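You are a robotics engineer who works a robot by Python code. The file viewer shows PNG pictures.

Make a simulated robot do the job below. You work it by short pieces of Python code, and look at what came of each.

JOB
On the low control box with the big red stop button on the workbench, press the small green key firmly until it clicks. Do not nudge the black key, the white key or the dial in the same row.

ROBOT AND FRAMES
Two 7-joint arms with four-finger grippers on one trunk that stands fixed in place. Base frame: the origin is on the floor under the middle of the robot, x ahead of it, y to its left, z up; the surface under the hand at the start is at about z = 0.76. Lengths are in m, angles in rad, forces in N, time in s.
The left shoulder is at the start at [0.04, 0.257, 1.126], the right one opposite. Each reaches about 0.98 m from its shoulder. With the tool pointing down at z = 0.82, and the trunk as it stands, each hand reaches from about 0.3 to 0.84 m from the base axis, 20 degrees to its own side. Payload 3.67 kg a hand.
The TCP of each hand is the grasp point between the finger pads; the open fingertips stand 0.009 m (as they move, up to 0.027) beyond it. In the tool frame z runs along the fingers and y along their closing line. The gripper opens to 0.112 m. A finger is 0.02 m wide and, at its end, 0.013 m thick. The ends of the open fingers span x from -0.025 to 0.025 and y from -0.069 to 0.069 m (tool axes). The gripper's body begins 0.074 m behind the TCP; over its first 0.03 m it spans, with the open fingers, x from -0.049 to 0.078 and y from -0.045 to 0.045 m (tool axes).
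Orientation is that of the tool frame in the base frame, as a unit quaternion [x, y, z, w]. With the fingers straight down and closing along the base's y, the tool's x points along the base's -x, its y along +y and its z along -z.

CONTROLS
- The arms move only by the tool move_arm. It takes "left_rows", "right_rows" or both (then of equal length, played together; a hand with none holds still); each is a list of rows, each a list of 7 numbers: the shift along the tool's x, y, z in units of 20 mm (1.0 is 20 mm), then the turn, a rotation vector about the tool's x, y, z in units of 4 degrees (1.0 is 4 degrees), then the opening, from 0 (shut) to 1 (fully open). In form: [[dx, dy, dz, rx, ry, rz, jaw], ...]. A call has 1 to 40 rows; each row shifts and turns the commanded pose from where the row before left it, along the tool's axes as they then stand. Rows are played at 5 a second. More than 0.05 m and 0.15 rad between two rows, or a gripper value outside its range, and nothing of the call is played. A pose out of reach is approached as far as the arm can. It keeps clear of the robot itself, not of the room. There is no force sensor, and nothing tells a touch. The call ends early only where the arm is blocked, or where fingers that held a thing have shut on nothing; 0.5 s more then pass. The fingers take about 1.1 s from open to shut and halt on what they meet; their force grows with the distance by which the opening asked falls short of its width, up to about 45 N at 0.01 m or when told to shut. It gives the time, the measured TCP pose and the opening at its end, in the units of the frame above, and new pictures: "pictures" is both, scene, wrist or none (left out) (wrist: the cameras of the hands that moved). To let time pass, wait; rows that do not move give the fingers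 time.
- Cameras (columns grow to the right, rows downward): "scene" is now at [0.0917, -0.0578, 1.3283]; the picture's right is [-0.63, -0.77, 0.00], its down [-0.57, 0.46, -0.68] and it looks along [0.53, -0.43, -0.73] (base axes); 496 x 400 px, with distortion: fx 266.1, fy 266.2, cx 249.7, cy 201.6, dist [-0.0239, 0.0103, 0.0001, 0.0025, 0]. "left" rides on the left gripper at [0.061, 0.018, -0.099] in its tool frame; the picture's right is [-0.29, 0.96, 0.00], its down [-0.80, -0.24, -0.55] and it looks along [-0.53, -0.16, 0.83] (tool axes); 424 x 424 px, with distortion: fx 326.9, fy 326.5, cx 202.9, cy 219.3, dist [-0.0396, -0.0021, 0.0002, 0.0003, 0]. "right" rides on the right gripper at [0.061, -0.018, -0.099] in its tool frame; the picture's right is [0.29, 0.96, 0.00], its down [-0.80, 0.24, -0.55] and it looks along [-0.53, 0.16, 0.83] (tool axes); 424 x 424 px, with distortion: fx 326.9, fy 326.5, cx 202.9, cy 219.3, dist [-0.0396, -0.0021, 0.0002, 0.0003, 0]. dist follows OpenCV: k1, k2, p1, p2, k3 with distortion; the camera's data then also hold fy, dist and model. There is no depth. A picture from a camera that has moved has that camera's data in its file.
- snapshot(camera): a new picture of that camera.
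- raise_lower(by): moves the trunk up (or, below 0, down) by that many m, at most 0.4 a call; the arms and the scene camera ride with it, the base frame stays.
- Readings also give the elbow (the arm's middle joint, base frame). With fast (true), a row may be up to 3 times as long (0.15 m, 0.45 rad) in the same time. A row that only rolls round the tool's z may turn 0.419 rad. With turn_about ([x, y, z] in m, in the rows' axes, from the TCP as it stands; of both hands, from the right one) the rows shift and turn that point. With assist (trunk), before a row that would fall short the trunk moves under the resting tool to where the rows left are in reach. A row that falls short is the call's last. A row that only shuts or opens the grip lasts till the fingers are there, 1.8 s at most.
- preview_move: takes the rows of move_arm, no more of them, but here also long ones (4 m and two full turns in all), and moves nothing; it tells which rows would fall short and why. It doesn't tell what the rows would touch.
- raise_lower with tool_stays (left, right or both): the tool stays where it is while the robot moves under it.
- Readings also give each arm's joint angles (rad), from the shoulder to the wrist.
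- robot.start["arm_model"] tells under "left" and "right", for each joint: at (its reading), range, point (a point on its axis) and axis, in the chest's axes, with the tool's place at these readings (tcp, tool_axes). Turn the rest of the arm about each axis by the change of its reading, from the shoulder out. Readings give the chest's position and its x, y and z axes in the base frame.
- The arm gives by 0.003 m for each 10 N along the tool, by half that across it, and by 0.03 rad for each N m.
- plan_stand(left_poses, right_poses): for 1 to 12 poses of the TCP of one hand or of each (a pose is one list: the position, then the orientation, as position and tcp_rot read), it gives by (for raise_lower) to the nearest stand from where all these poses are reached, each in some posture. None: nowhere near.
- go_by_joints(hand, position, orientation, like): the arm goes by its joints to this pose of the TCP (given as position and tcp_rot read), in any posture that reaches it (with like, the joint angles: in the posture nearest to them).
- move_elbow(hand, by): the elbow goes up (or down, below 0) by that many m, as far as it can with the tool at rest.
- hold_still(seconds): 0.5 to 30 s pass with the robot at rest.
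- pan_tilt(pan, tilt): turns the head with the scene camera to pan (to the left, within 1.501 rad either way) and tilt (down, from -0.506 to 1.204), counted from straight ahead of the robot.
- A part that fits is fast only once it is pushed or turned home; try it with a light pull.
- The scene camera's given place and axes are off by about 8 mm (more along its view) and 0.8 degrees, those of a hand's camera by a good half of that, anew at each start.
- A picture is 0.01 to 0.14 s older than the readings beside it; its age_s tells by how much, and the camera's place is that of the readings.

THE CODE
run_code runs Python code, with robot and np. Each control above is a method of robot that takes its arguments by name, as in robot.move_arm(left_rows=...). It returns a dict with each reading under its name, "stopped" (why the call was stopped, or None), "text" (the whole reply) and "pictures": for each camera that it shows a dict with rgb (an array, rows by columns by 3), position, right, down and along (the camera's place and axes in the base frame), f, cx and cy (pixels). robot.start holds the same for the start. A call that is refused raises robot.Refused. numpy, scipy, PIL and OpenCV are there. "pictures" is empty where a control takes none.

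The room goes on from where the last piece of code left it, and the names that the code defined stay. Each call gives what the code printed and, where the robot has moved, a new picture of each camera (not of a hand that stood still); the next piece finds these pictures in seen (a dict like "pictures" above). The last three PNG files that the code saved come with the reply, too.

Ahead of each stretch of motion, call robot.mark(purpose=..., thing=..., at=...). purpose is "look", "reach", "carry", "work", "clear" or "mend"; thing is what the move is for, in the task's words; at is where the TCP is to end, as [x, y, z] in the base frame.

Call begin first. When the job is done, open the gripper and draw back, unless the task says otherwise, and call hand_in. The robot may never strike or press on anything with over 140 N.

Request:
begin()

```text
The code runs in /workdir/runs/start0.
clock: 0.0
left_position: [0.3514, -0.0209, 1.2508]
left_tcp_rot: [0.001, 1.0, 0.0, -0.001]
left_gripper_width: 0.112
left_joint angles: [2.028, 0.314, -1.147, 1.719, -1.002, 2.009, -1.508]
left_elbow: [0.3453, 0.3391, 1.2898]
right_position: [0.3746, -0.5522, 1.0417]
right_tcp_rot: [0.001, 1.0, 0.0, 0.0]
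right_gripper_width: 0.1121
right_joint angles: [-0.867, 1.365, 1.307, 1.993, 1.621, -2.016, 0.246]
right_elbow: [0.0167, -0.606, 1.0918]
trunk travel left (down, up): [-0.246, 0.268]
chest position: [0.003, -0.0039, 1.1248]
chest axes: [[1.0, 0.0, -0.0033], [0.0, 1.0, 0.0022], [0.0033, -0.0022, 1.0]]
head pan, tilt: [-0.684, 0.819]
at 0 s; pictures: scene, right, left
```

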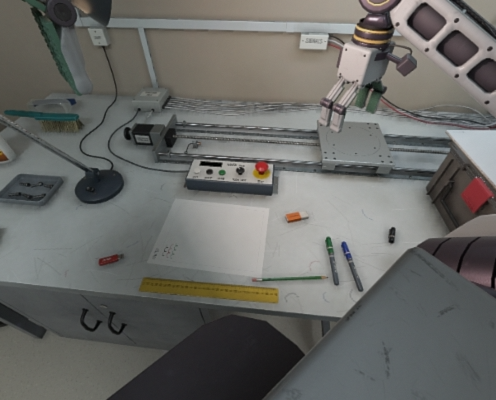

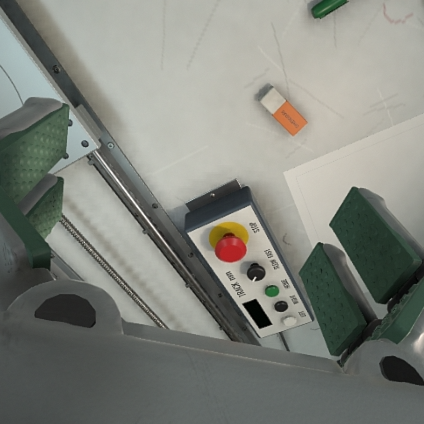

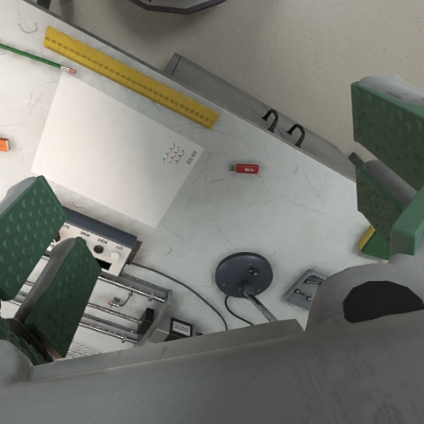

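```python
import cv2, json
from PIL import Image
S=robot.start
print(S.keys())
for k,v in S['pictures'].items():
    print(k,{a:b for a,b in v.items() if a!='rgb'})
print(S['text'])
print(S['arm_model'])
def crop(p,box,s,name):
    im=Image.fromarray(p['rgb']).crop(box); im=im.resize((im.width*s,im.height*s),Image.BICUBIC); im.save(name)
crop(S['pictures']['scene'],(175,140,295,210),8,'a.png')
crop(S['pictures']['right'],(175,170,335,350),6,'b.png')
```

```text
dict_keys(['stopped', 'text', 'clock', 'left_position', 'left_tcp_rot', 'left_gripper_width', 'left_joint angles', 'left_elbow', 'right_position', 'right_tcp_rot', 'right_gripper_width', 'right_joint angles', 'right_elbow', 'trunk travel left (down, up)', 'chest position', 'chest axes', 'head pan, tilt', 'pictures', 'arm_model'])
scene {'position': array([ 0.0917, -0.0578,  1.3283]), 'right': array([-6.323e-01, -7.747e-01,  4.000e-04]), 'down': array([-0.5683,  0.4636, -0.6798]), 'along': array([ 0.5265, -0.4301, -0.7334]), 'f': 266.1, 'cx': 249.7, 'cy': 201.6, 'fy': 266.2, 'dist': array([-0.0239,  0.0103,  0.0001,  0.0025,  0.    ]), 'model': 'radial', 'age_s': 0.114}
right {'position': array([ 0.3151, -0.5719,  1.14  ]), 'right': array([-0.2879,  0.9577, -0.    ]), 'down': array([0.7982, 0.24  , 0.5526]), 'along': array([ 0.5291,  0.1591, -0.8335]), 'f': 326.9, 'cx': 202.9, 'cy': 219.3, 'fy': 326.5, 'dist': array([-0.0396, -0.0021,  0.0002,  0.0003,  0.    ]), 'model': 'radial', 'age_s': 0.121}
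left {'position': array([ 0.2889, -0.0016,  1.3512]), 'right': array([0.2875, 0.9578, 0.0014]), 'down': array([ 0.7969, -0.24  ,  0.5545]), 'along': array([ 0.5314, -0.1582, -0.8322]), 'f': 326.9, 'cx': 202.9, 'cy': 219.3, 'fy': 326.5, 'dist': array([-0.0396, -0.0021,  0.0002,  0.0003,  0.    ]), 'model': 'radial', 'age_s': 0.123}
clock: 0.0
left_position: [0.3514, -0.0209, 1.2508]
left_tcp_rot: [0.001, 1.0, 0.0, -0.001]
left_gripper_width: 0.112
left_joint angles: [2.028, 0.314, -1.147, 1.719, -1.002, 2.009, -1.508]
left_elbow: [0.3453, 0.3391, 1.2898]
right_position: [0.3746, -0.5522, 1.0417]
right_tcp_rot: [0.001, 1.0, 0.0, 0.0]
right_gripper_width: 0.1121
right_joint angles: [-0.867, 1.365, 1.307, 1.993, 1.621, -2.016, 0.246]
right_elbow: [0.0167, -0.606, 1.0918]
trunk travel left (down, up): [-0.246, 0.268]
chest position: [0.003, -0.0039, 1.1248]
chest axes: [[1.0, 0.0, -0.0033], [0.0, 1.0, 0.0022], [0.0033, -0.0022, 1.0]]
head pan, tilt: [-0.684, 0.819]
{'left': {'at': [2.02877, 0.31381, -1.14633, 1.71985, -1.00217, 2.0094, -1.50814], 'range': [[-1.15192, 2.96706], [-0.40143, 2.56563], [-2.56563, 2.56563], [0.03491, 2.51327], [-2.86234, 2.86234], [-2.00713, 2.00713], [-3.00197, 3.00197]], 'point': [[0.0363, 0.1836, 0.0006], [0.0363, 0.259, 0.0005], [0.1261, 0.2917, 0.045], [0.3379, 0.3399, 0.1651], [0.358, 0.2303, 0.2356], [0.3421, -0.0148, 0.3518], [0.3424, -0.015, 0.2968]], 'axis': [[0.0, -1.0, 0.0022], [-0.4451, 0.002, 0.8955], [-0.8517, -0.3096, -0.4227], [0.5194, -0.3933, -0.7586], [0.0585, 0.9021, -0.4276], [0.9981, -0.062, 0.0058], [-0.0055, 0.0037, 1.0]], 'slides': [False, False, False, False, False, False, False], 'tcp': [0.3433, -0.0156, 0.1303], 'tool_axes': [[-1.0, -0.0005, -0.0055], [-0.0005, 1.0, -0.0037], [0.0055, -0.0037, -1.0]]}, 'right': {'at': [-0.86725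, 1.3652, 1.30778, 1.99247, 1.62159, -2.01516, 0.24696], 'range': [[-1.15192, 2.96706], [-0.40143, 2.56563], [-2.56563, 2.56563], [0.03491, 2.51327], [-2.86234, 2.86234], [-2.00713, 2.00713], [-3.00197, 3.00197]], 'point': [[0.0363, -0.1786, 0.0014], [0.0363, -0.2541, 0.0016], [0.02, -0.3573, -0.0122], [0.0105, -0.6046, -0.0308], [0.1293, -0.6077, 0.0263], [0.3666, -0.5474, 0.1441], [0.3669, -0.5477, 0.0891]], 'axis': [[0.0, -1.0, 0.0022], [-0.6494, 0.0017, 0.7604], [-0.1553, -0.9792, -0.1304], [-0.4335, -0.0511, 0.8997], [0.8734, 0.2218, 0.4335], [0.2434, -0.9699, 0.0058], [0.0054, -0.0046, -1.0]], 'slides': [False, False, False, False, False, False, False], 'tcp': [0.3678, -0.5485, -0.0774], 'tool_axes': [[-1.0, 0.001, -0.0054], [0.0011, 1.0, -0.0046], [0.0054, -0.0046, -1.0]]}}
at 0 s; pictures: a.png, b.png
```

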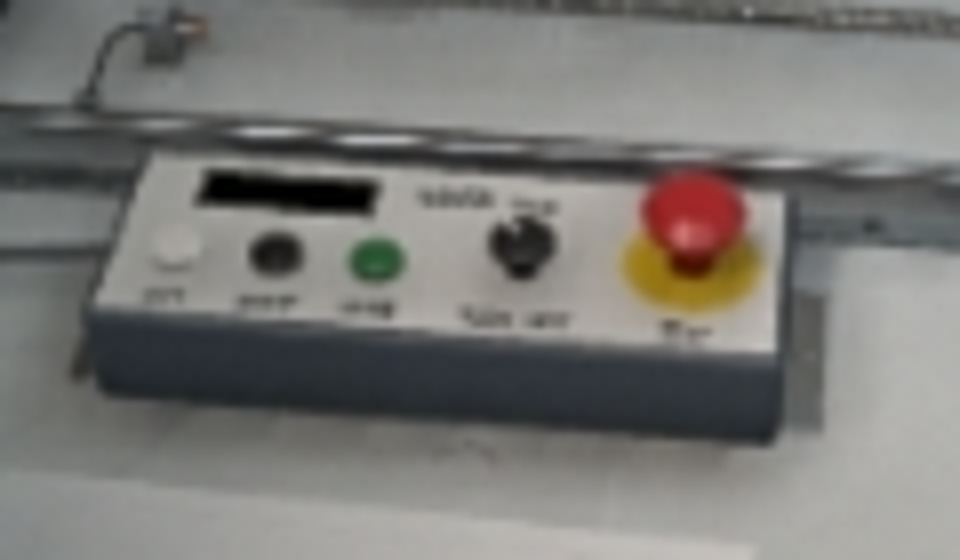

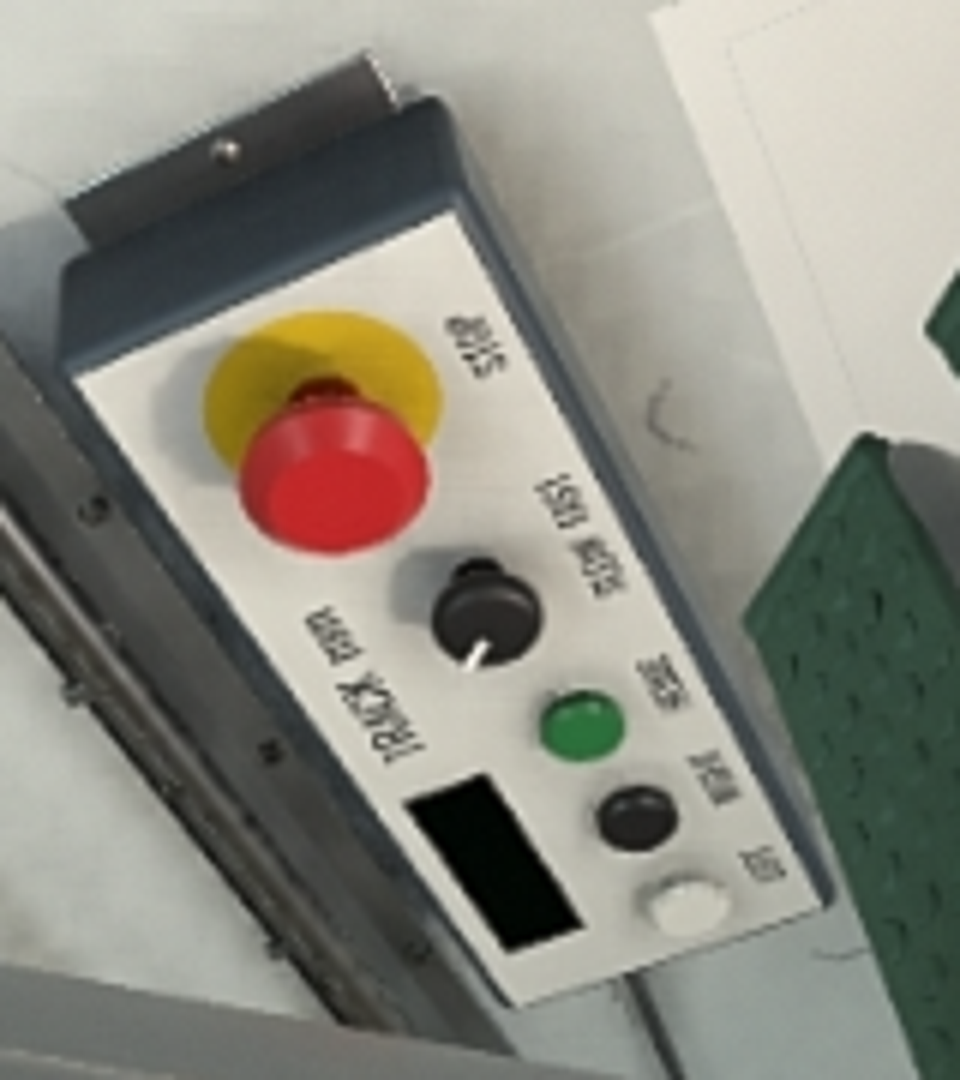

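```python
from scipy.spatial.transform import Rotation as Rot
def ray(p,uv):
    K=np.array([[p['f'],0,p['cx']],[0,p['fy'],p['cy']],[0,0,1]])
    n=cv2.undistortPoints(np.array([[uv]],float),K,np.array(p['dist']))[0,0]
    d=n[0]*p['right']+n[1]*p['down']+p['along']; return np.array(p['position']),d/np.linalg.norm(d)
def tri(obs):
    A=np.zeros((3,3));b=np.zeros(3);R=[]
    for p,uv in obs:
        o,d=ray(p,uv);M=np.eye(3)-np.outer(d,d);A+=M;b+=M@o;R.append((o,M))
    x=np.linalg.solve(A,b);return x,[np.linalg.norm(M@(x-o)) for o,M in R]
def onz(p,uv,z):
    o,d=ray(p,uv);return o+d*(z-o[2])/d[2]
def proj(p,X):
    v=np.array(X)-p['position'];c=np.array([v@p['right'],v@p['down'],v@p['along']])
    K=np.array([[p['f'],0,p['cx']],[0,p['fy'],p['cy']],[0,0,1]])
    return cv2.projectPoints(c[None],np.zeros(3),np.zeros(3),K,np.array(p['dist']))[0][0,0]
np.set_printoptions(precision=4,suppress=True)
P=S['pictures']
sc=lambda x,y:(175+(x+.5)/8-.5,140+(y+.5)/8-.5)
rc=lambda x,y:(175+(x+.5)/6-.5,170+(y+.5)/6-.5)
pts={'green':((377,258),(583,728)),'black':((276,252),(638,820)),'white':((174,243),(690,908)),'dial':((522,242),(487,620)),'red':((694,205),(333,495)),
'c_fr':((775,352),(455,209)),'c_br':((785,194),(75,378)),'c_bl':((152,152),(513,1006)),'c_fl':((93,305),(822,905))}
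T={}
for k,(a,b) in pts.items():
    T[k],e=tri([(P['scene'],sc(*a)),(P['right'],rc(*b))]);print(k,T[k],np.round(e,4))
crop(P['left'],(30,190,170,300),7,'a.png')
crop(P['right'],(0,0,424,424),2,'b.png')
crop(P['scene'],(0,0,496,400),2,'c.png')
```

```text
green [ 0.6168 -0.3773  0.8046] [0.0013 0.0013]
black [ 0.6443 -0.3502  0.8037] [0.0009 0.0009]
white [ 0.6721 -0.3228  0.8039] [0.0003 0.0003]
dial [ 0.5809 -0.418   0.8151] [0.0021 0.0021]
red [ 0.5436 -0.4685  0.8311] [0.0031 0.0031]
c_fr [ 0.4886 -0.46    0.8024] [0.0034 0.0034]
c_br [ 0.5498 -0.5218  0.8045] [0.0028 0.0028]
c_bl [ 0.7307 -0.3477  0.7985] [0.0004 0.0004]
c_fl [ 0.6684 -0.2842  0.797 ] [0.0003 0.0003]
at 0 s; pictures: a.png, b.png, c.png
```

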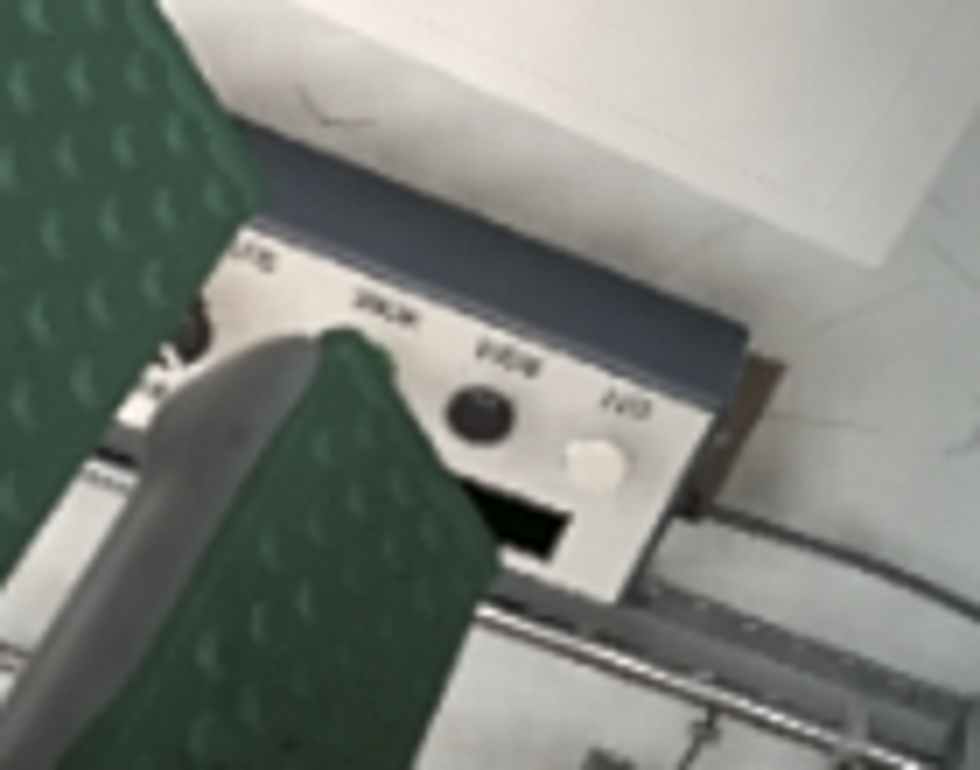

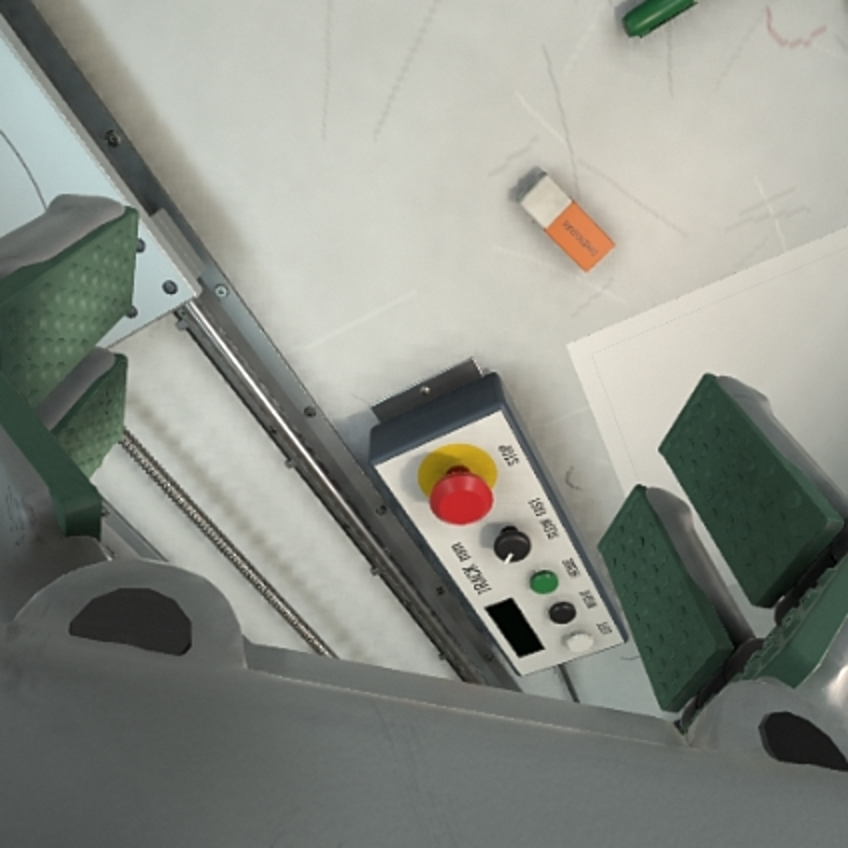

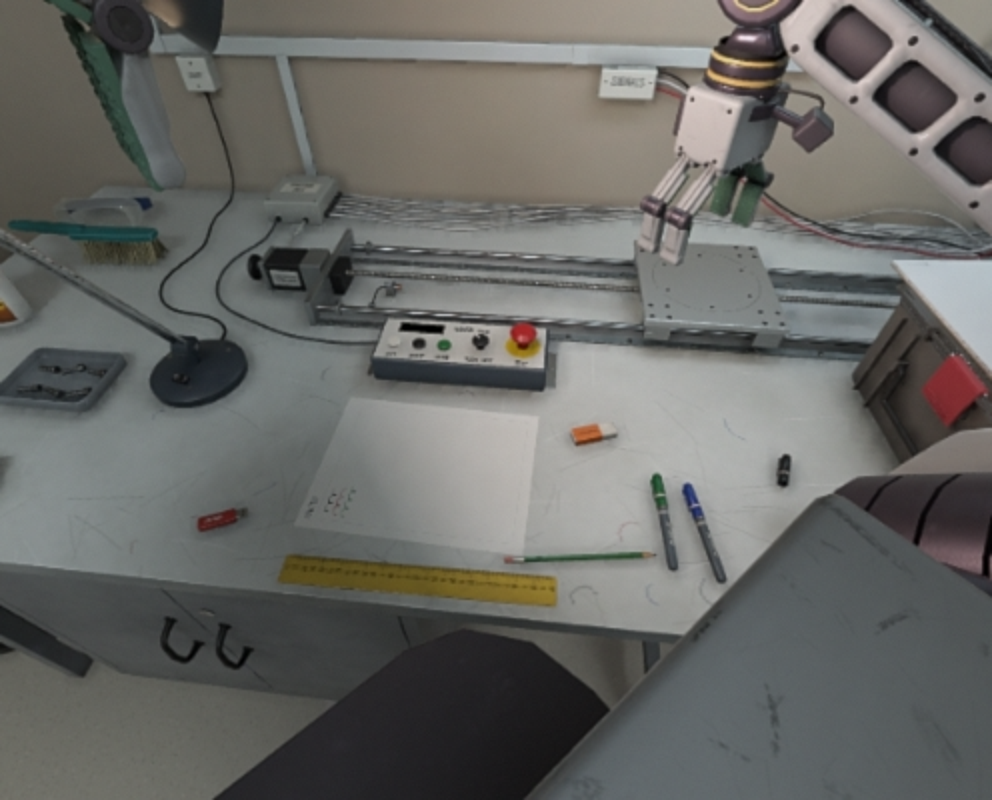

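```python
lc=lambda x,y:(30+(x+.5)/7-.5,190+(y+.5)/7-.5)
for k,l in {'black':(481,416),'white':(597,465),'c_fl':(716,416),'c_bl':(614,603)}.items():
    a,b=pts[k]
    print(k,tri([(P['left'],lc(*l)),(P['right'],rc(*b))]),tri([(P['scene'],sc(*a)),(P['left'],lc(*l)),(P['right'],rc(*b))]))
print('lamp base',onz(P['scene'],(100,186),0.77), ray(P['scene'],(100,15)))
def rows_to(p0,R0,p1,R1,j0,j1,n):
    rv=(R0.inv()*R1).as_rotvec();rows=[];p=np.array(p0,float);R=R0
    for i in range(1,n+1):
        t=i/n;s=t*t*(3-2*t)
        pn=np.array(p0)+s*(np.array(p1)-p0);Rn=R0*Rot.from_rotvec(rv*s)
        rows.append([*(R.inv().apply(pn-p)/0.02),*(np.degrees((R.inv()*Rn).as_rotvec())/4),j0+(j1-j0)*min(1,t*1.4)])
        p,R=pn,Rn
    return [[float(x) for x in r] for r in rows]
u=T['white']-T['dial'];u[2]=0;u/=np.linalg.norm(u);print(u)
zt=np.array([0,0,-1.]);xt=np.cross(u,zt);print(xt)
Rflat=Rot.from_matrix(np.c_[xt,u,zt])
R1=Rflat*Rot.from_euler('y',-8,degrees=True);print(R1.as_matrix())
tip=np.array([0.017,0,0.027])
G=T['green'].copy()
p1=G+np.array([0,0,0.07])-R1.apply(tip);print(p1)
p0=np.array(S['right_position']);R0=Rot.from_quat(S['right_tcp_rot'])
rows=rows_to(p0,R0,p1,R1,1,0,13)
print(np.array(rows))
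print(robot.preview_move(right_rows=rows+rows_to(p1,R1,p1-[0,0,.085],R1,0,0,5))['text'])
```

```text
black (array([ 0.6504, -0.3464,  0.7987]), [np.float64(1.8069844203113766e-05), np.float64(1.8069844202953785e-05)]) (array([ 0.6483, -0.3485,  0.8002]), [np.float64(0.0037010180080846882), np.float64(0.0031101996464622697), np.float64(0.0008866060461403623)])
white (array([ 0.6776, -0.3194,  0.7998]), [np.float64(0.0004740782098158036), np.float64(0.00047407820981602486)]) (array([ 0.6758, -0.3212,  0.8011]), [np.float64(0.003040014528327901), np.float64(0.002684548306942546), np.float64(0.0007126118760243407)])
c_fl (array([ 0.6753, -0.2793,  0.7918]), [np.float64(0.0007575437603645044), np.float64(0.0007575437603644237)]) (array([ 0.673 , -0.2818,  0.7936]), [np.float64(0.003981476020818941), np.float64(0.00357973532147137), np.float64(0.0009770986328227092)])
c_bl (array([ 0.7386, -0.3438,  0.7925]), [np.float64(0.0008318095861060861), np.float64(0.0008318095861060049)]) (array([ 0.7361, -0.3459,  0.7947]), [np.float64(0.0038331233083980457), np.float64(0.0034089084788735675), np.float64(0.0012790146191886057)])
lamp base [ 0.8323 -0.0714  0.77  ] (array([ 0.0917, -0.0578,  1.3283]), array([ 0.9549, -0.2331, -0.184 ]))
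[0.6918 0.7221 0.    ]
[-0.7221  0.6918  0.    ]
[[-0.7151  0.6918  0.1005]
 [ 0.685   0.7221 -0.0963]
 [-0.1392  0.     -0.9903]]
[ 0.6263 -0.3863  0.9037]
[[-0.2117  0.1401  0.1162  0.0128 -0.032   0.1835  0.8923]
 [-0.5834  0.3979  0.3245  0.0357 -0.0892  0.5108  0.7846]
 [-0.864   0.639   0.4986  0.0544 -0.1359  0.7786  0.6769]
 [-1.0434  0.8705  0.6389  0.069  -0.1723  0.9869  0.5692]
 [-1.1199  1.0852  0.7441  0.0794 -0.1983  1.1357  0.4615]
 [-1.1001  1.2666  0.8118  0.0857 -0.2139  1.225   0.3538]
 [-0.9992  1.3933  0.8394  0.0877 -0.2191  1.2547  0.2462]
 [-0.84    1.4448  0.8248  0.0857 -0.2139  1.225   0.1385]
 [-0.6499  1.4053  0.7671  0.0794 -0.1983  1.1357  0.0308]
 [-0.4569  1.2654  0.6668  0.069  -0.1723  0.9869  0.    ]
 [-0.2844  1.0231  0.5251  0.0544 -0.1359  0.7786  0.    ]
 [-0.1466  0.6816  0.3435  0.0357 -0.0892  0.5108  0.    ]
 [-0.0431  0.2468  0.1231  0.0128 -0.032   0.1835  0.    ]]
every row is in reach
at 0 s; pictures: scene
```

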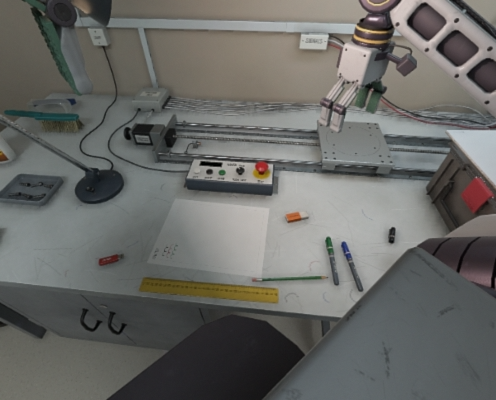

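```python
G=np.array([0.620,-0.3758,0.802])
p1=G+np.array([0,0,0.07])-R1.apply(tip)
rows=rows_to(p0,R0,p1,R1,1,0,13)
robot.mark(purpose='reach',thing='small green key',at=p1.tolist())
r1=robot.move_arm(right_rows=rows,pictures='both');print(r1['text'],p1)
Q1=r1['pictures']
crop(Q1['right'],(0,0,424,424),2,'a.png')
crop(Q1['scene'],(165,90,295,210),8,'b.png')
```

```text
clock: 3.8
left_position: [0.3511, -0.0209, 1.2506]
left_tcp_rot: [0.001, 1.0, 0.001, -0.001]
left_gripper_width: 0.112
left_joint angles: [2.032, 0.311, -1.147, 1.721, -1.0, 2.009, -1.504]
left_elbow: [0.3424, 0.3347, 1.2887]
right_position: [0.6278, -0.3856, 0.903]
right_tcp_rot: [0.368, 0.927, -0.025, 0.065]
right_gripper_width: 0.0
right_joint angles: [-0.948, 2.258, 0.717, 1.606, 1.813, -1.19, 1.297]
right_elbow: [0.2487, -0.5132, 1.2418]
right joints allow a turn about the tool's z of: [1.745, -4.189]
trunk travel left (down, up): [-0.246, 0.268]
chest position: [0.0061, -0.0021, 1.1241]
chest axes: [[1.0, 0.0001, -0.0044], [0.0, 1.0, 0.0015], [0.0044, -0.0015, 1.0]]
head pan, tilt: [-0.684, 0.819] [ 0.6294 -0.3848  0.9011]
at 4 s; pictures: scene, right, a.png, b.png
```

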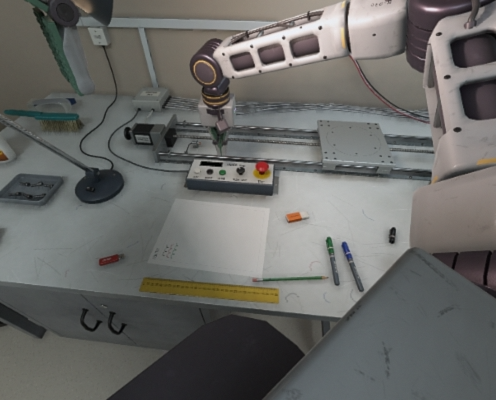

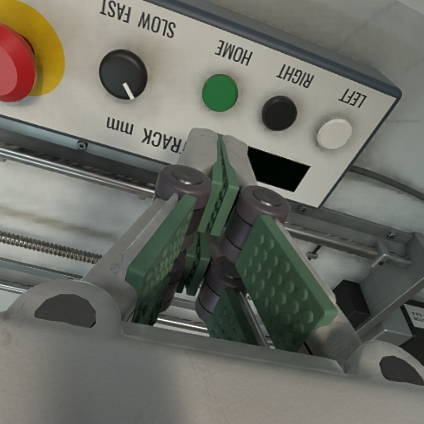

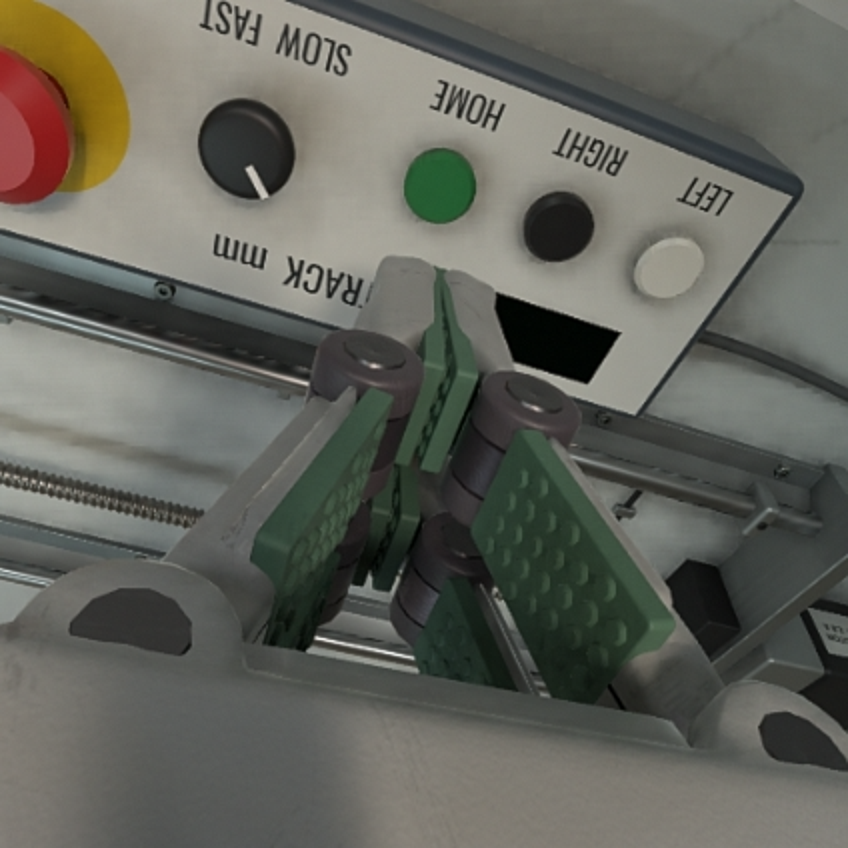

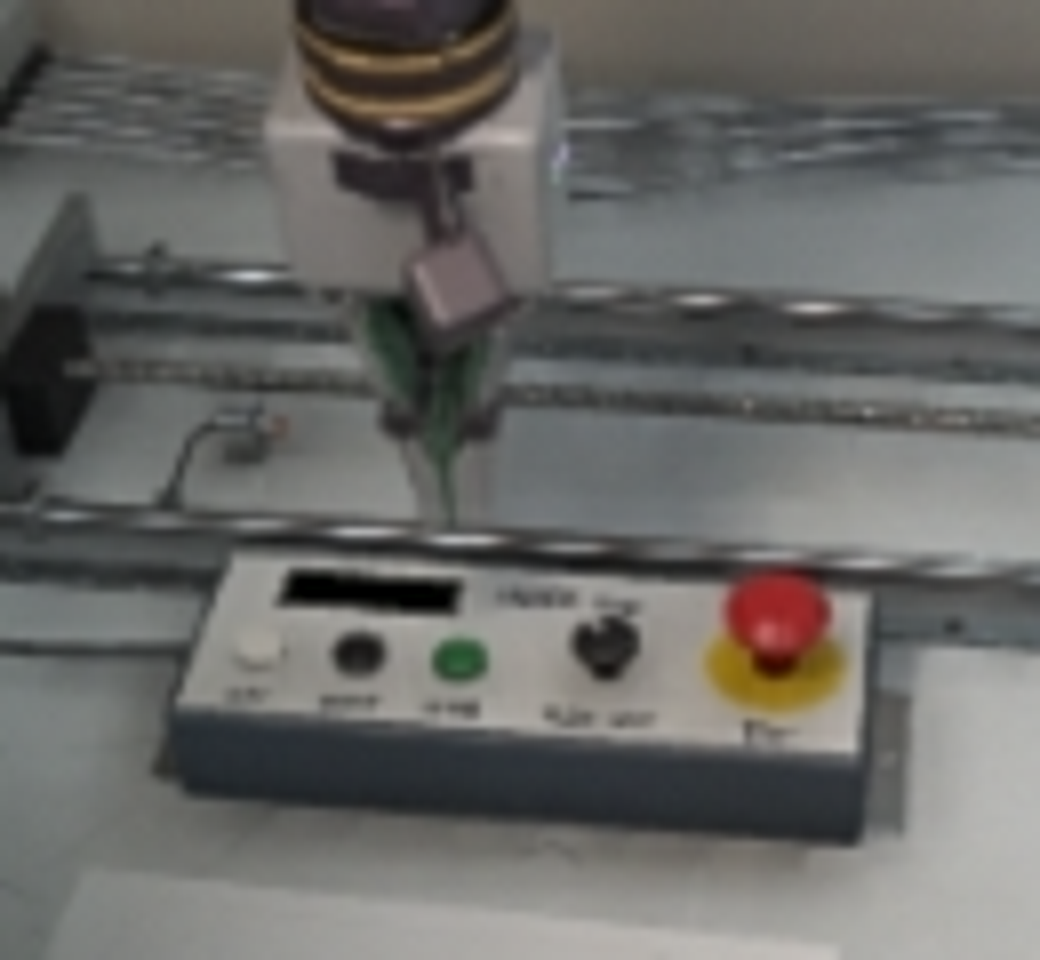

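```python
h=lambda x,y:((x+.5)/2-.5,(y+.5)/2-.5)
for k,l in {'green':(440,185.5),'black':(560,226),'white':(671,268),'dial':(243,148),'c_fl':(795,195),'c_bl':(635,414)}.items():
    a,b=pts[k]
    print(k,tri([(Q1['right'],h(*l)),(P['right'],rc(*b))]))
pm=np.array(r1['right_position']);Rm=Rot.from_quat(r1['right_tcp_rot'])
o,d=ray(Q1['right'],h(441,268))
ot=Rm.inv().apply(o-pm);dt=Rm.inv().apply(d);print(ot,dt)
for z in [0.009,0.015,0.02,0.027]: print(ot+dt*(z-ot[2])/dt[2])
crop(Q1['right'],(160,55,320,215),6,'a.png')
for z in [0.009,0.02,0.027]:
    uv=proj(Q1['scene'],pm+Rm.apply([0.025,0,z]));print(z,(uv-[165,90]+.5)*8)
```

```text
green (array([ 0.6234, -0.3752,  0.801 ]), [np.float64(0.0015755716364517088), np.float64(0.0015755716364516518)])
black (array([ 0.6505, -0.348 ,  0.8003]), [np.float64(0.0014979216308610708), np.float64(0.0014979216308609329)])
white (array([ 0.6777, -0.321 ,  0.8011]), [np.float64(0.0018321992901671343), np.float64(0.001832199290167134)])
dial (array([ 0.5875, -0.4164,  0.8123]), [np.float64(0.0014671335888162302), np.float64(0.0014671335888161953)])
c_fl (array([ 0.6755, -0.2803,  0.7919]), [np.float64(0.0014233540270222323), np.float64(0.0014233540270220865)])
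c_bl (array([ 0.7356, -0.3461,  0.7958]), [np.float64(0.0016093775177712804), np.float64(0.0016093775177711163)])
[ 0.0611 -0.0172 -0.0984] [-0.2946  0.1422  0.945 ]
[ 0.0277 -0.001   0.009 ]
[ 0.0258 -0.0001  0.015 ]
[0.0242 0.0006 0.02  ]
[0.0221 0.0017 0.027 ]
0.009 [431.414  482.4403]
0.02 [434.6482 505.6007]
0.027 [436.6671 520.0495]
at 4 s; pictures: a.png
```

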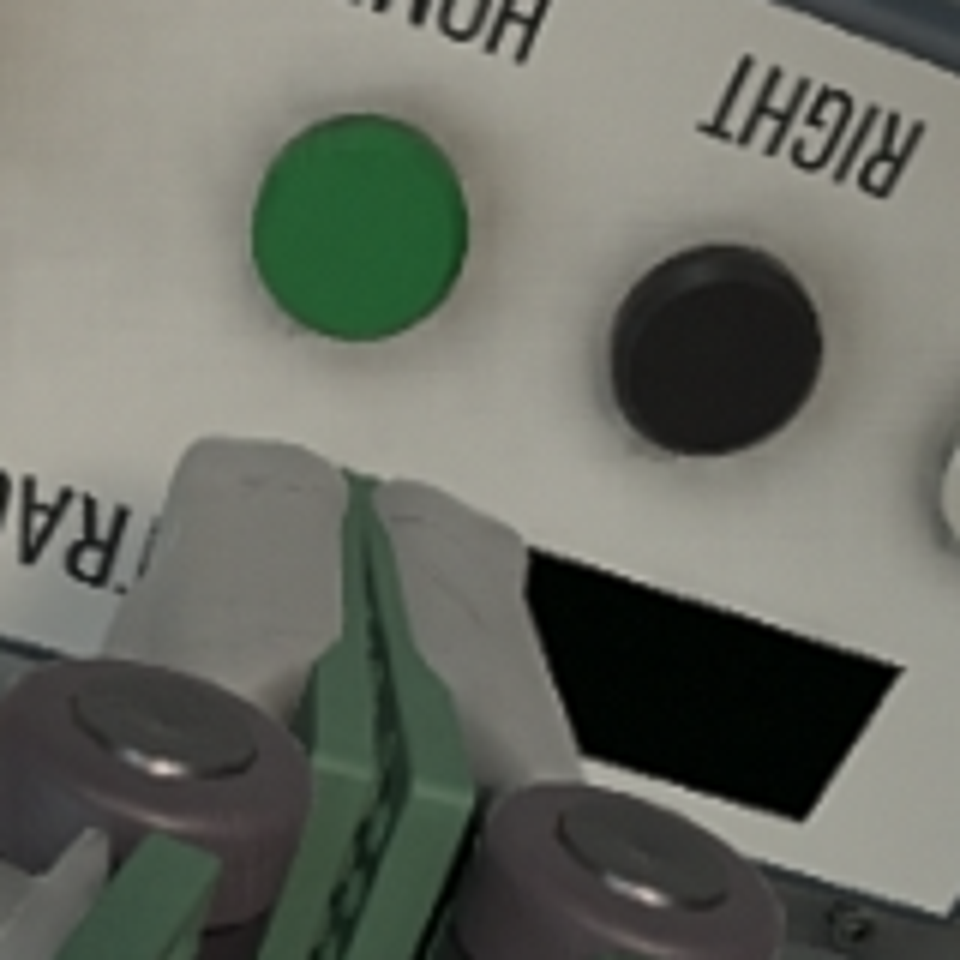

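```python
from PIL import ImageDraw
def cropm(p,box,s,name,marks):
    im=Image.fromarray(p['rgb']).crop(box); im=im.resize((im.width*s,im.height*s),Image.BICUBIC);D=ImageDraw.Draw(im)
    for X in marks:
        q=(proj(p,X)-box[:2]+.5)*s; D.ellipse([q[0]-3,q[1]-3,q[0]+3,q[1]+3],outline='red'); 
    im.save(name)
M=[p0+R0.apply([x,y,0.009]) for x in(.025,.005,-.005,-.025) for y in(.056,-.056)]
cropm(P['right'],(285,175,395,285),8,'a.png',M)
cropm(P['right'],(0,90,100,230),8,'b.png',M)
```

```text
at 4 s; pictures: a.png, b.png
```

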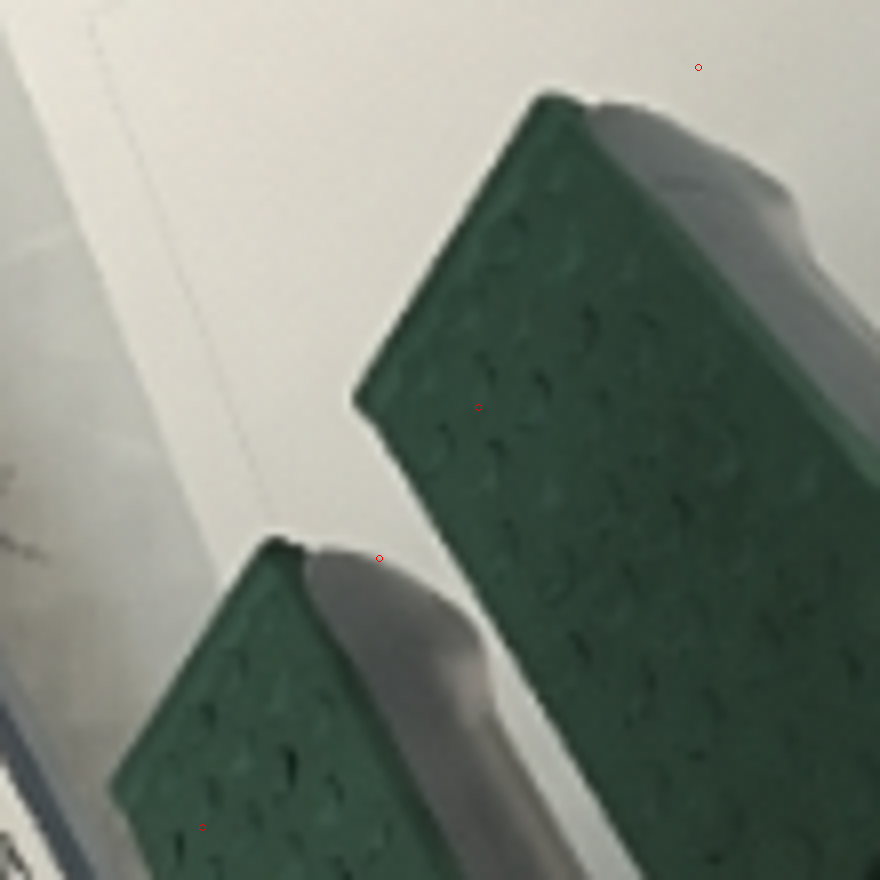

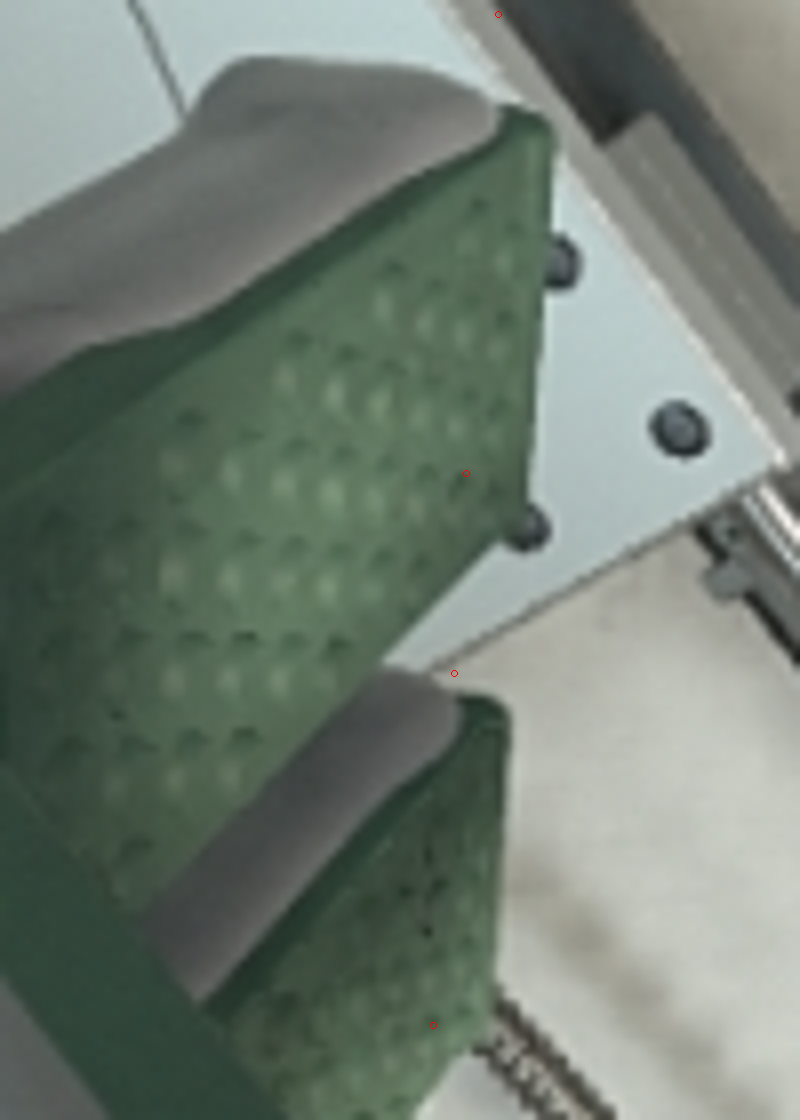

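```python
from scipy.optimize import least_squares
def corr(p,c):
    B=np.c_[p['right'],p['down'],p['along']];q=dict(p)
    q['position']=p['position']+B@c[:3];B2=B@Rot.from_rotvec(c[3:6]).as_matrix()
    q['right'],q['down'],q['along']=B2.T;return q
fa=lambda x,y:(285+(x+.5)/8-.5,175+(y+.5)/8-.5)
fb=lambda x,y:((x+.5)/8-.5,90+(y+.5)/8-.5)
F=[((.025,.056),fa(543,88)),((.005,.056),fa(350,400)),((-.005,.056),fa(268,533)),((-.025,.056),fa(106,788)),
((.025,-.056),fb(556,115)),((.005,-.056),fb(526,520)),((-.005,-.056),fb(512,703)),((-.025,-.056),fb(490,1030))]
z6=lambda x,y:(160+(x+.5)/6-.5,55+(y+.5)/6-.5)
names=list(pts)
OBS=[]
for k,(a,b) in pts.items():
    OBS+=[(k,'scene',P['scene'],sc(*a)),(k,'right',P['right'],rc(*b))]
for k,l in {'black':(481,416),'white':(597,465),'c_fl':(716,416),'c_bl':(614,603)}.items(): OBS.append((k,'left',P['left'],lc(*l)))
for k,l in {'green':z6(359,232),'black':z6(718,355),'white':h(671,269),'dial':h(243,148),'c_fl':h(795,195),'c_bl':z6(945,915)}.items(): OBS.append((k,'right',Q1['right'],l))
ci={'scene':0,'right':1,'left':2}
def solve(useF=True):
    def res(v):
        C=v[:18].reshape(3,6);X=v[18:].reshape(-1,3);r=[]
        r+=list(C[0]/[.005,.005,.009,.008,.008,.008])
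        for i in(1,2): r+=list(C[i]/[.003,.003,.005,.005,.005,.005])
        for k,c,p,uv in OBS: r+=list((proj(corr(p,C[ci[c]]),X[names.index(k)])-uv)/0.6)
        if useF:
            for (x,y),uv in F: r+=list((proj(corr(P['right'],C[1]),p0+R0.apply([x,y,.009]))-uv)/1.5)
        return r
    s=least_squares(res,np.r_[np.zeros(18),np.ravel([T[k] for k in names])],x_scale=0.001)
    C=s.x[:18].reshape(3,6);X=dict(zip(names,s.x[18:].reshape(-1,3)))
    print(s.cost,C);[print(k,x) for k,x in X.items()]
    if useF: print(np.array(s.fun[-16:])*1.5)
    o,d=ray(corr(Q1['right'],C[1]),z6(361,473));ot=Rm.inv().apply(o-pm);dt=Rm.inv().apply(d)
    print('tip',ot+dt*(.025-ot[0])/dt[0])
    return C,X
solve(False);C,X=solve(True)
```

```text
3.9206010674816283 [[-0.0026 -0.0016  0.0039  0.001  -0.0028 -0.0064]
 [-0.0003 -0.0022 -0.0041 -0.0042 -0.0008  0.0027]
 [-0.0009  0.0003 -0.0005 -0.0005 -0.0021 -0.0005]]
green [ 0.6218 -0.3752  0.8028]
black [ 0.6493 -0.3479  0.802 ]
white [ 0.6768 -0.3206  0.8029]
dial [ 0.5854 -0.4162  0.8135]
red [ 0.5491 -0.4672  0.8288]
c_fr [ 0.4924 -0.4587  0.801 ]
c_br [ 0.5557 -0.5216  0.8008]
c_bl [ 0.7369 -0.3456  0.796 ]
c_fl [ 0.6728 -0.2805  0.7958]
tip [0.025  0.0003 0.026 ]
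6.498047337315539 [[-0.0031 -0.0018 -0.0016  0.0022 -0.0052 -0.0046]
 [ 0.0017 -0.0007 -0.0111 -0.006   0.0019  0.0019]
 [-0.0002  0.001  -0.0009 -0.0021 -0.0007 -0.0011]]
green [ 0.6205 -0.3714  0.8083]
black [ 0.6479 -0.344   0.8077]
white [ 0.6753 -0.3166  0.8089]
dial [ 0.584  -0.4127  0.8189]
red [ 0.5482 -0.4638  0.8334]
c_fr [ 0.4911 -0.4553  0.8052]
c_br [ 0.5552 -0.5186  0.8048]
c_bl [ 0.7356 -0.3414  0.802 ]
c_fl [ 0.6709 -0.2765  0.8023]
[ 0.34   -0.0586  0.3178 -0.1591 -0.2998  0.6143  0.2995  0.0349  0.1389
 -0.3336 -0.1661  0.4099 -0.1043  0.1638 -0.2062 -0.558 ]
tip [0.025  0.0034 0.0287]
at 4 s; pictures: none, as the robot has not moved
```

```python
G=np.array([0.6212,-0.3735,0.8055]);tip=np.array([0.020,0.0017,0.027])
p2=G+[0,0,0.016]-R1.apply(tip);print(p2)
robot.mark(purpose='reach',thing='small green key',at=p2.tolist())
r2=robot.move_arm(right_rows=rows_to(p1,R1,p2,R1,0,0,6),pictures='both');print(r2['text'])
Q2=r2['pictures']
crop(Q2['right'],(130,45,330,205),5,'a.png')
crop(Q2['scene'],(185,135,275,200),10,'b.png')
```

```text
[ 0.6316 -0.3858  0.851 ]
clock: 5.3
left_position: [0.3512, -0.0207, 1.2506]
left_tcp_rot: [0.001, 1.0, 0.001, -0.001]
left_gripper_width: 0.112
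left_joint angles: [2.03, 0.312, -1.147, 1.723, -1.0, 2.009, -1.503]
left_elbow: [0.3419, 0.3373, 1.2926]
right_position: [0.6298, -0.3845, 0.8537]
right_tcp_rot: [0.373, 0.925, -0.026, 0.063]
right_gripper_width: 0.0
right_joint angles: [-1.019, 2.293, 0.675, 1.581, 1.806, -1.093, 1.316]
right_elbow: [0.2652, -0.5052, 1.2354]
right joints allow a turn about the tool's z of: [1.745, -4.189]
trunk travel left (down, up): [-0.246, 0.268]
chest position: [0.0056, -0.0024, 1.1245]
chest axes: [[1.0, 0.0, -0.0046], [0.0, 1.0, 0.0013], [0.0046, -0.0013, 1.0]]
head pan, tilt: [-0.684, 0.819]
at 5 s; pictures: scene, right, a.png, b.png
```

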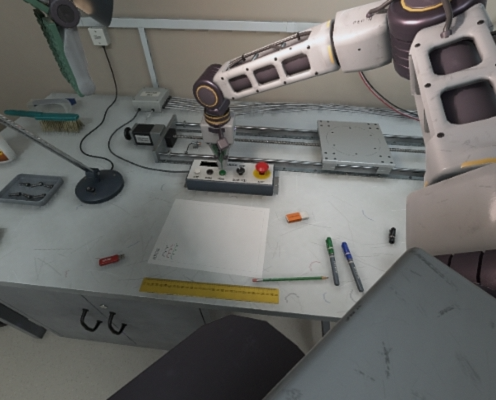

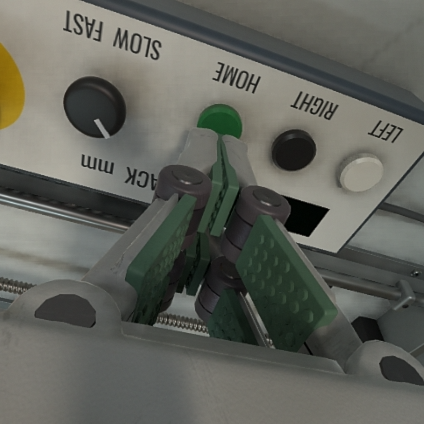

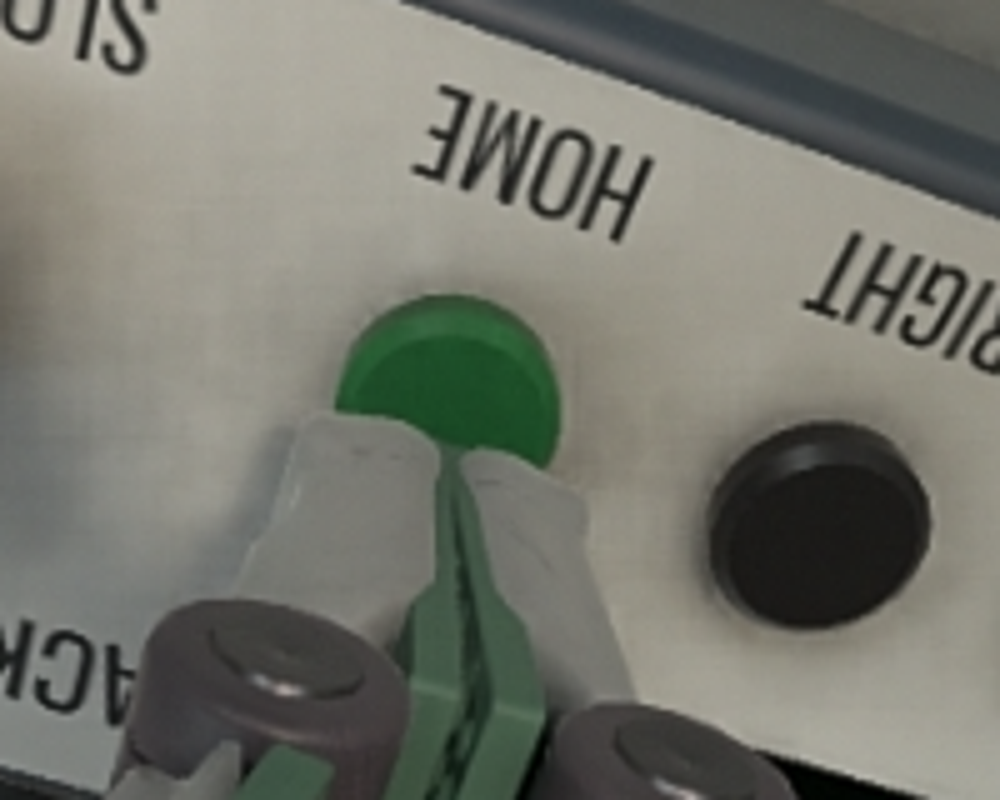

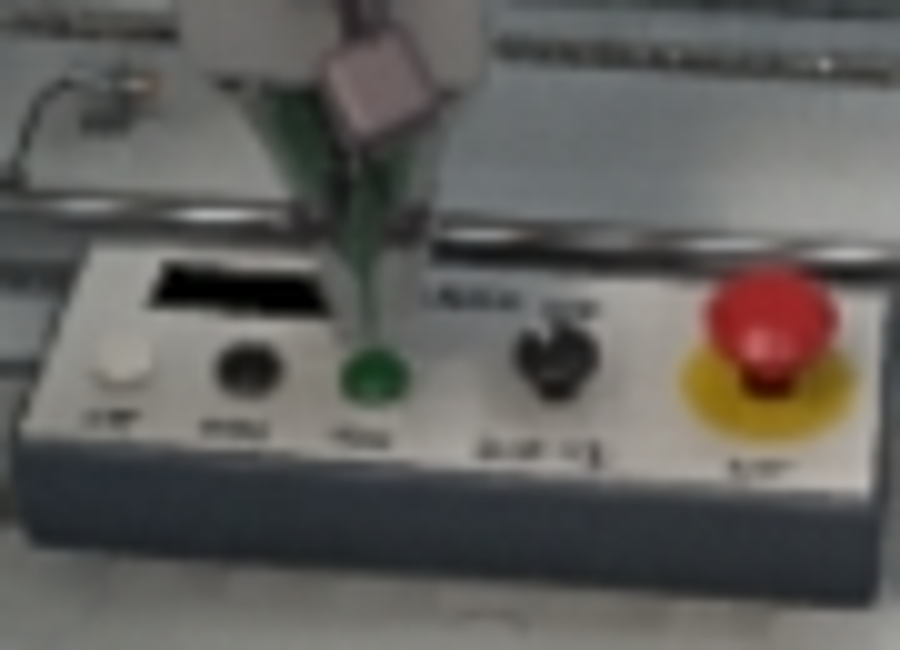

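```python
z5=lambda x,y:(130+(x+.5)/5-.5,45+(y+.5)/5-.5)
OBS+=[('green','right',Q2['right'],z5(447,422)),('black','right',Q2['right'],z5(822,535)),('white','right',Q2['right'],(362,173.5)),('dial','right',Q2['right'],(93,107.5))]
pm2=np.array(r2['right_position']);Rm2=Rot.from_quat(r2['right_tcp_rot'])
for f in(False,True):
    C,X=solve(f)
    o,d=ray(corr(Q2['right'],C[1]),z5(451,446));ot=Rm2.inv().apply(o-pm2);dt=Rm2.inv().apply(d)
    t=pm2+Rm2.apply(ot+dt*(.025-ot[0])/dt[0])
    print('tip corner',t,'key rel (x toward robot,y row,z down)',Rflat.inv().apply(X['green']-t))
    print('scene px',(proj(corr(Q2['scene'],C[0]),t)-[185,135]+.5)*10,(proj(corr(Q2['scene'],C[0]),X['green'])-[185,135]+.5)*10)
print(seen['right']['position'],Q2['right']['position'])
```

```text
12.122022353762766 [[-0.0027 -0.0026  0.0071  0.0028 -0.0021 -0.0086]
 [ 0.0008 -0.0019 -0.0029 -0.0079 -0.0063 -0.0038]
 [-0.0016  0.0007 -0.0005 -0.0012 -0.0034 -0.0009]]
green [ 0.6226 -0.3764  0.8046]
black [ 0.6495 -0.3492  0.8036]
white [ 0.6766 -0.3221  0.8037]
dial [ 0.5863 -0.417   0.8151]
red [ 0.5499 -0.468   0.8305]
c_fr [ 0.4936 -0.4599  0.8024]
c_br [ 0.5569 -0.5223  0.8028]
c_bl [ 0.736  -0.3466  0.7977]
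c_fl [ 0.6726 -0.2824  0.7968]
tip [0.025  0.0003 0.0229]
tip corner [ 0.6117 -0.3707  0.8343] key rel (x toward robot,y row,z down) [-0.0118  0.0035  0.0296]
scene px [373.254  322.1569] [374.9476 373.3674]
16.90096773924473 [[-0.0029 -0.0024  0.      0.0033 -0.0044 -0.0065]
 [ 0.0022 -0.0012 -0.0111 -0.0095 -0.0007 -0.0033]
 [-0.0008  0.0011 -0.001  -0.0022 -0.0019 -0.0014]]
green [ 0.62   -0.3721  0.8105]
black [ 0.6471 -0.3447  0.8095]
white [ 0.6741 -0.3174  0.81  ]
dial [ 0.5837 -0.4131  0.8208]
red [ 0.5481 -0.4644  0.8349]
c_fr [ 0.4913 -0.4562  0.8066]
c_br [ 0.5553 -0.5191  0.8066]
c_bl [ 0.7339 -0.3418  0.8039]
c_fl [ 0.6696 -0.2776  0.8037]
[ 0.4998  0.7134  0.2326  0.4698 -0.4844  1.1628 -0.0476  0.4132  0.1761
 -0.8572 -0.2004 -0.1848 -0.1687 -0.4817 -0.3224 -1.3227]
tip [0.025  0.0033 0.0286]
tip corner [ 0.6143 -0.3692  0.8286] key rel (x toward robot,y row,z down) [-0.0062  0.0019  0.0182]
scene px [373.9574 339.7112] [375.389  373.0677]
[ 0.5641 -0.3481  0.944 ] [ 0.5641 -0.3481  0.944 ]
at 5 s; pictures: none, as the robot has not moved
```

```python
dp=np.array([0,0,-0.026])+0.0013*u
p3=p2+dp
robot.mark(purpose='work',thing='small green key',at=(pm2+dp).tolist())
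r3=robot.move_arm(right_rows=rows_to(p2,R1,p3,R1,0,0,7),pictures='both');print(r3['text'],r3['stopped'])
print('free would be',pm2+dp,p3)
Q3=r3['pictures']
crop(Q3['right'],(130,45,330,245),5,'a.png')
crop(Q3['scene'],(185,135,275,200),10,'b.png')
```

```text
clock: 7.0
left_position: [0.349, -0.0208, 1.2523]
left_tcp_rot: [0.001, 1.0, 0.001, 0.0]
left_gripper_width: 0.112
left_joint angles: [2.028, 0.311, -1.148, 1.719, -1.004, 2.009, -1.506]
left_elbow: [0.3426, 0.3385, 1.2913]
right_position: [0.6315, -0.3858, 0.8371]
right_tcp_rot: [0.372, 0.926, -0.024, 0.058]
right_gripper_width: 0.0
right_joint angles: [-1.061, 2.307, 0.679, 1.553, 1.815, -1.068, 1.302]
right_elbow: [0.2704, -0.5016, 1.2254]
right joints allow a turn about the tool's z of: [1.745, -4.189]
trunk travel left (down, up): [-0.246, 0.268]
chest position: [0.0026, -0.0008, 1.1255]
chest axes: [[1.0, -0.0003, -0.0021], [0.0003, 1.0, 0.0007], [0.0021, -0.0007, 1.0]]
head pan, tilt: [-0.684, 0.819] None
free would be [ 0.6307 -0.3836  0.8277] [ 0.6325 -0.3849  0.825 ]
at 7 s; pictures: scene, right, a.png, b.png
```

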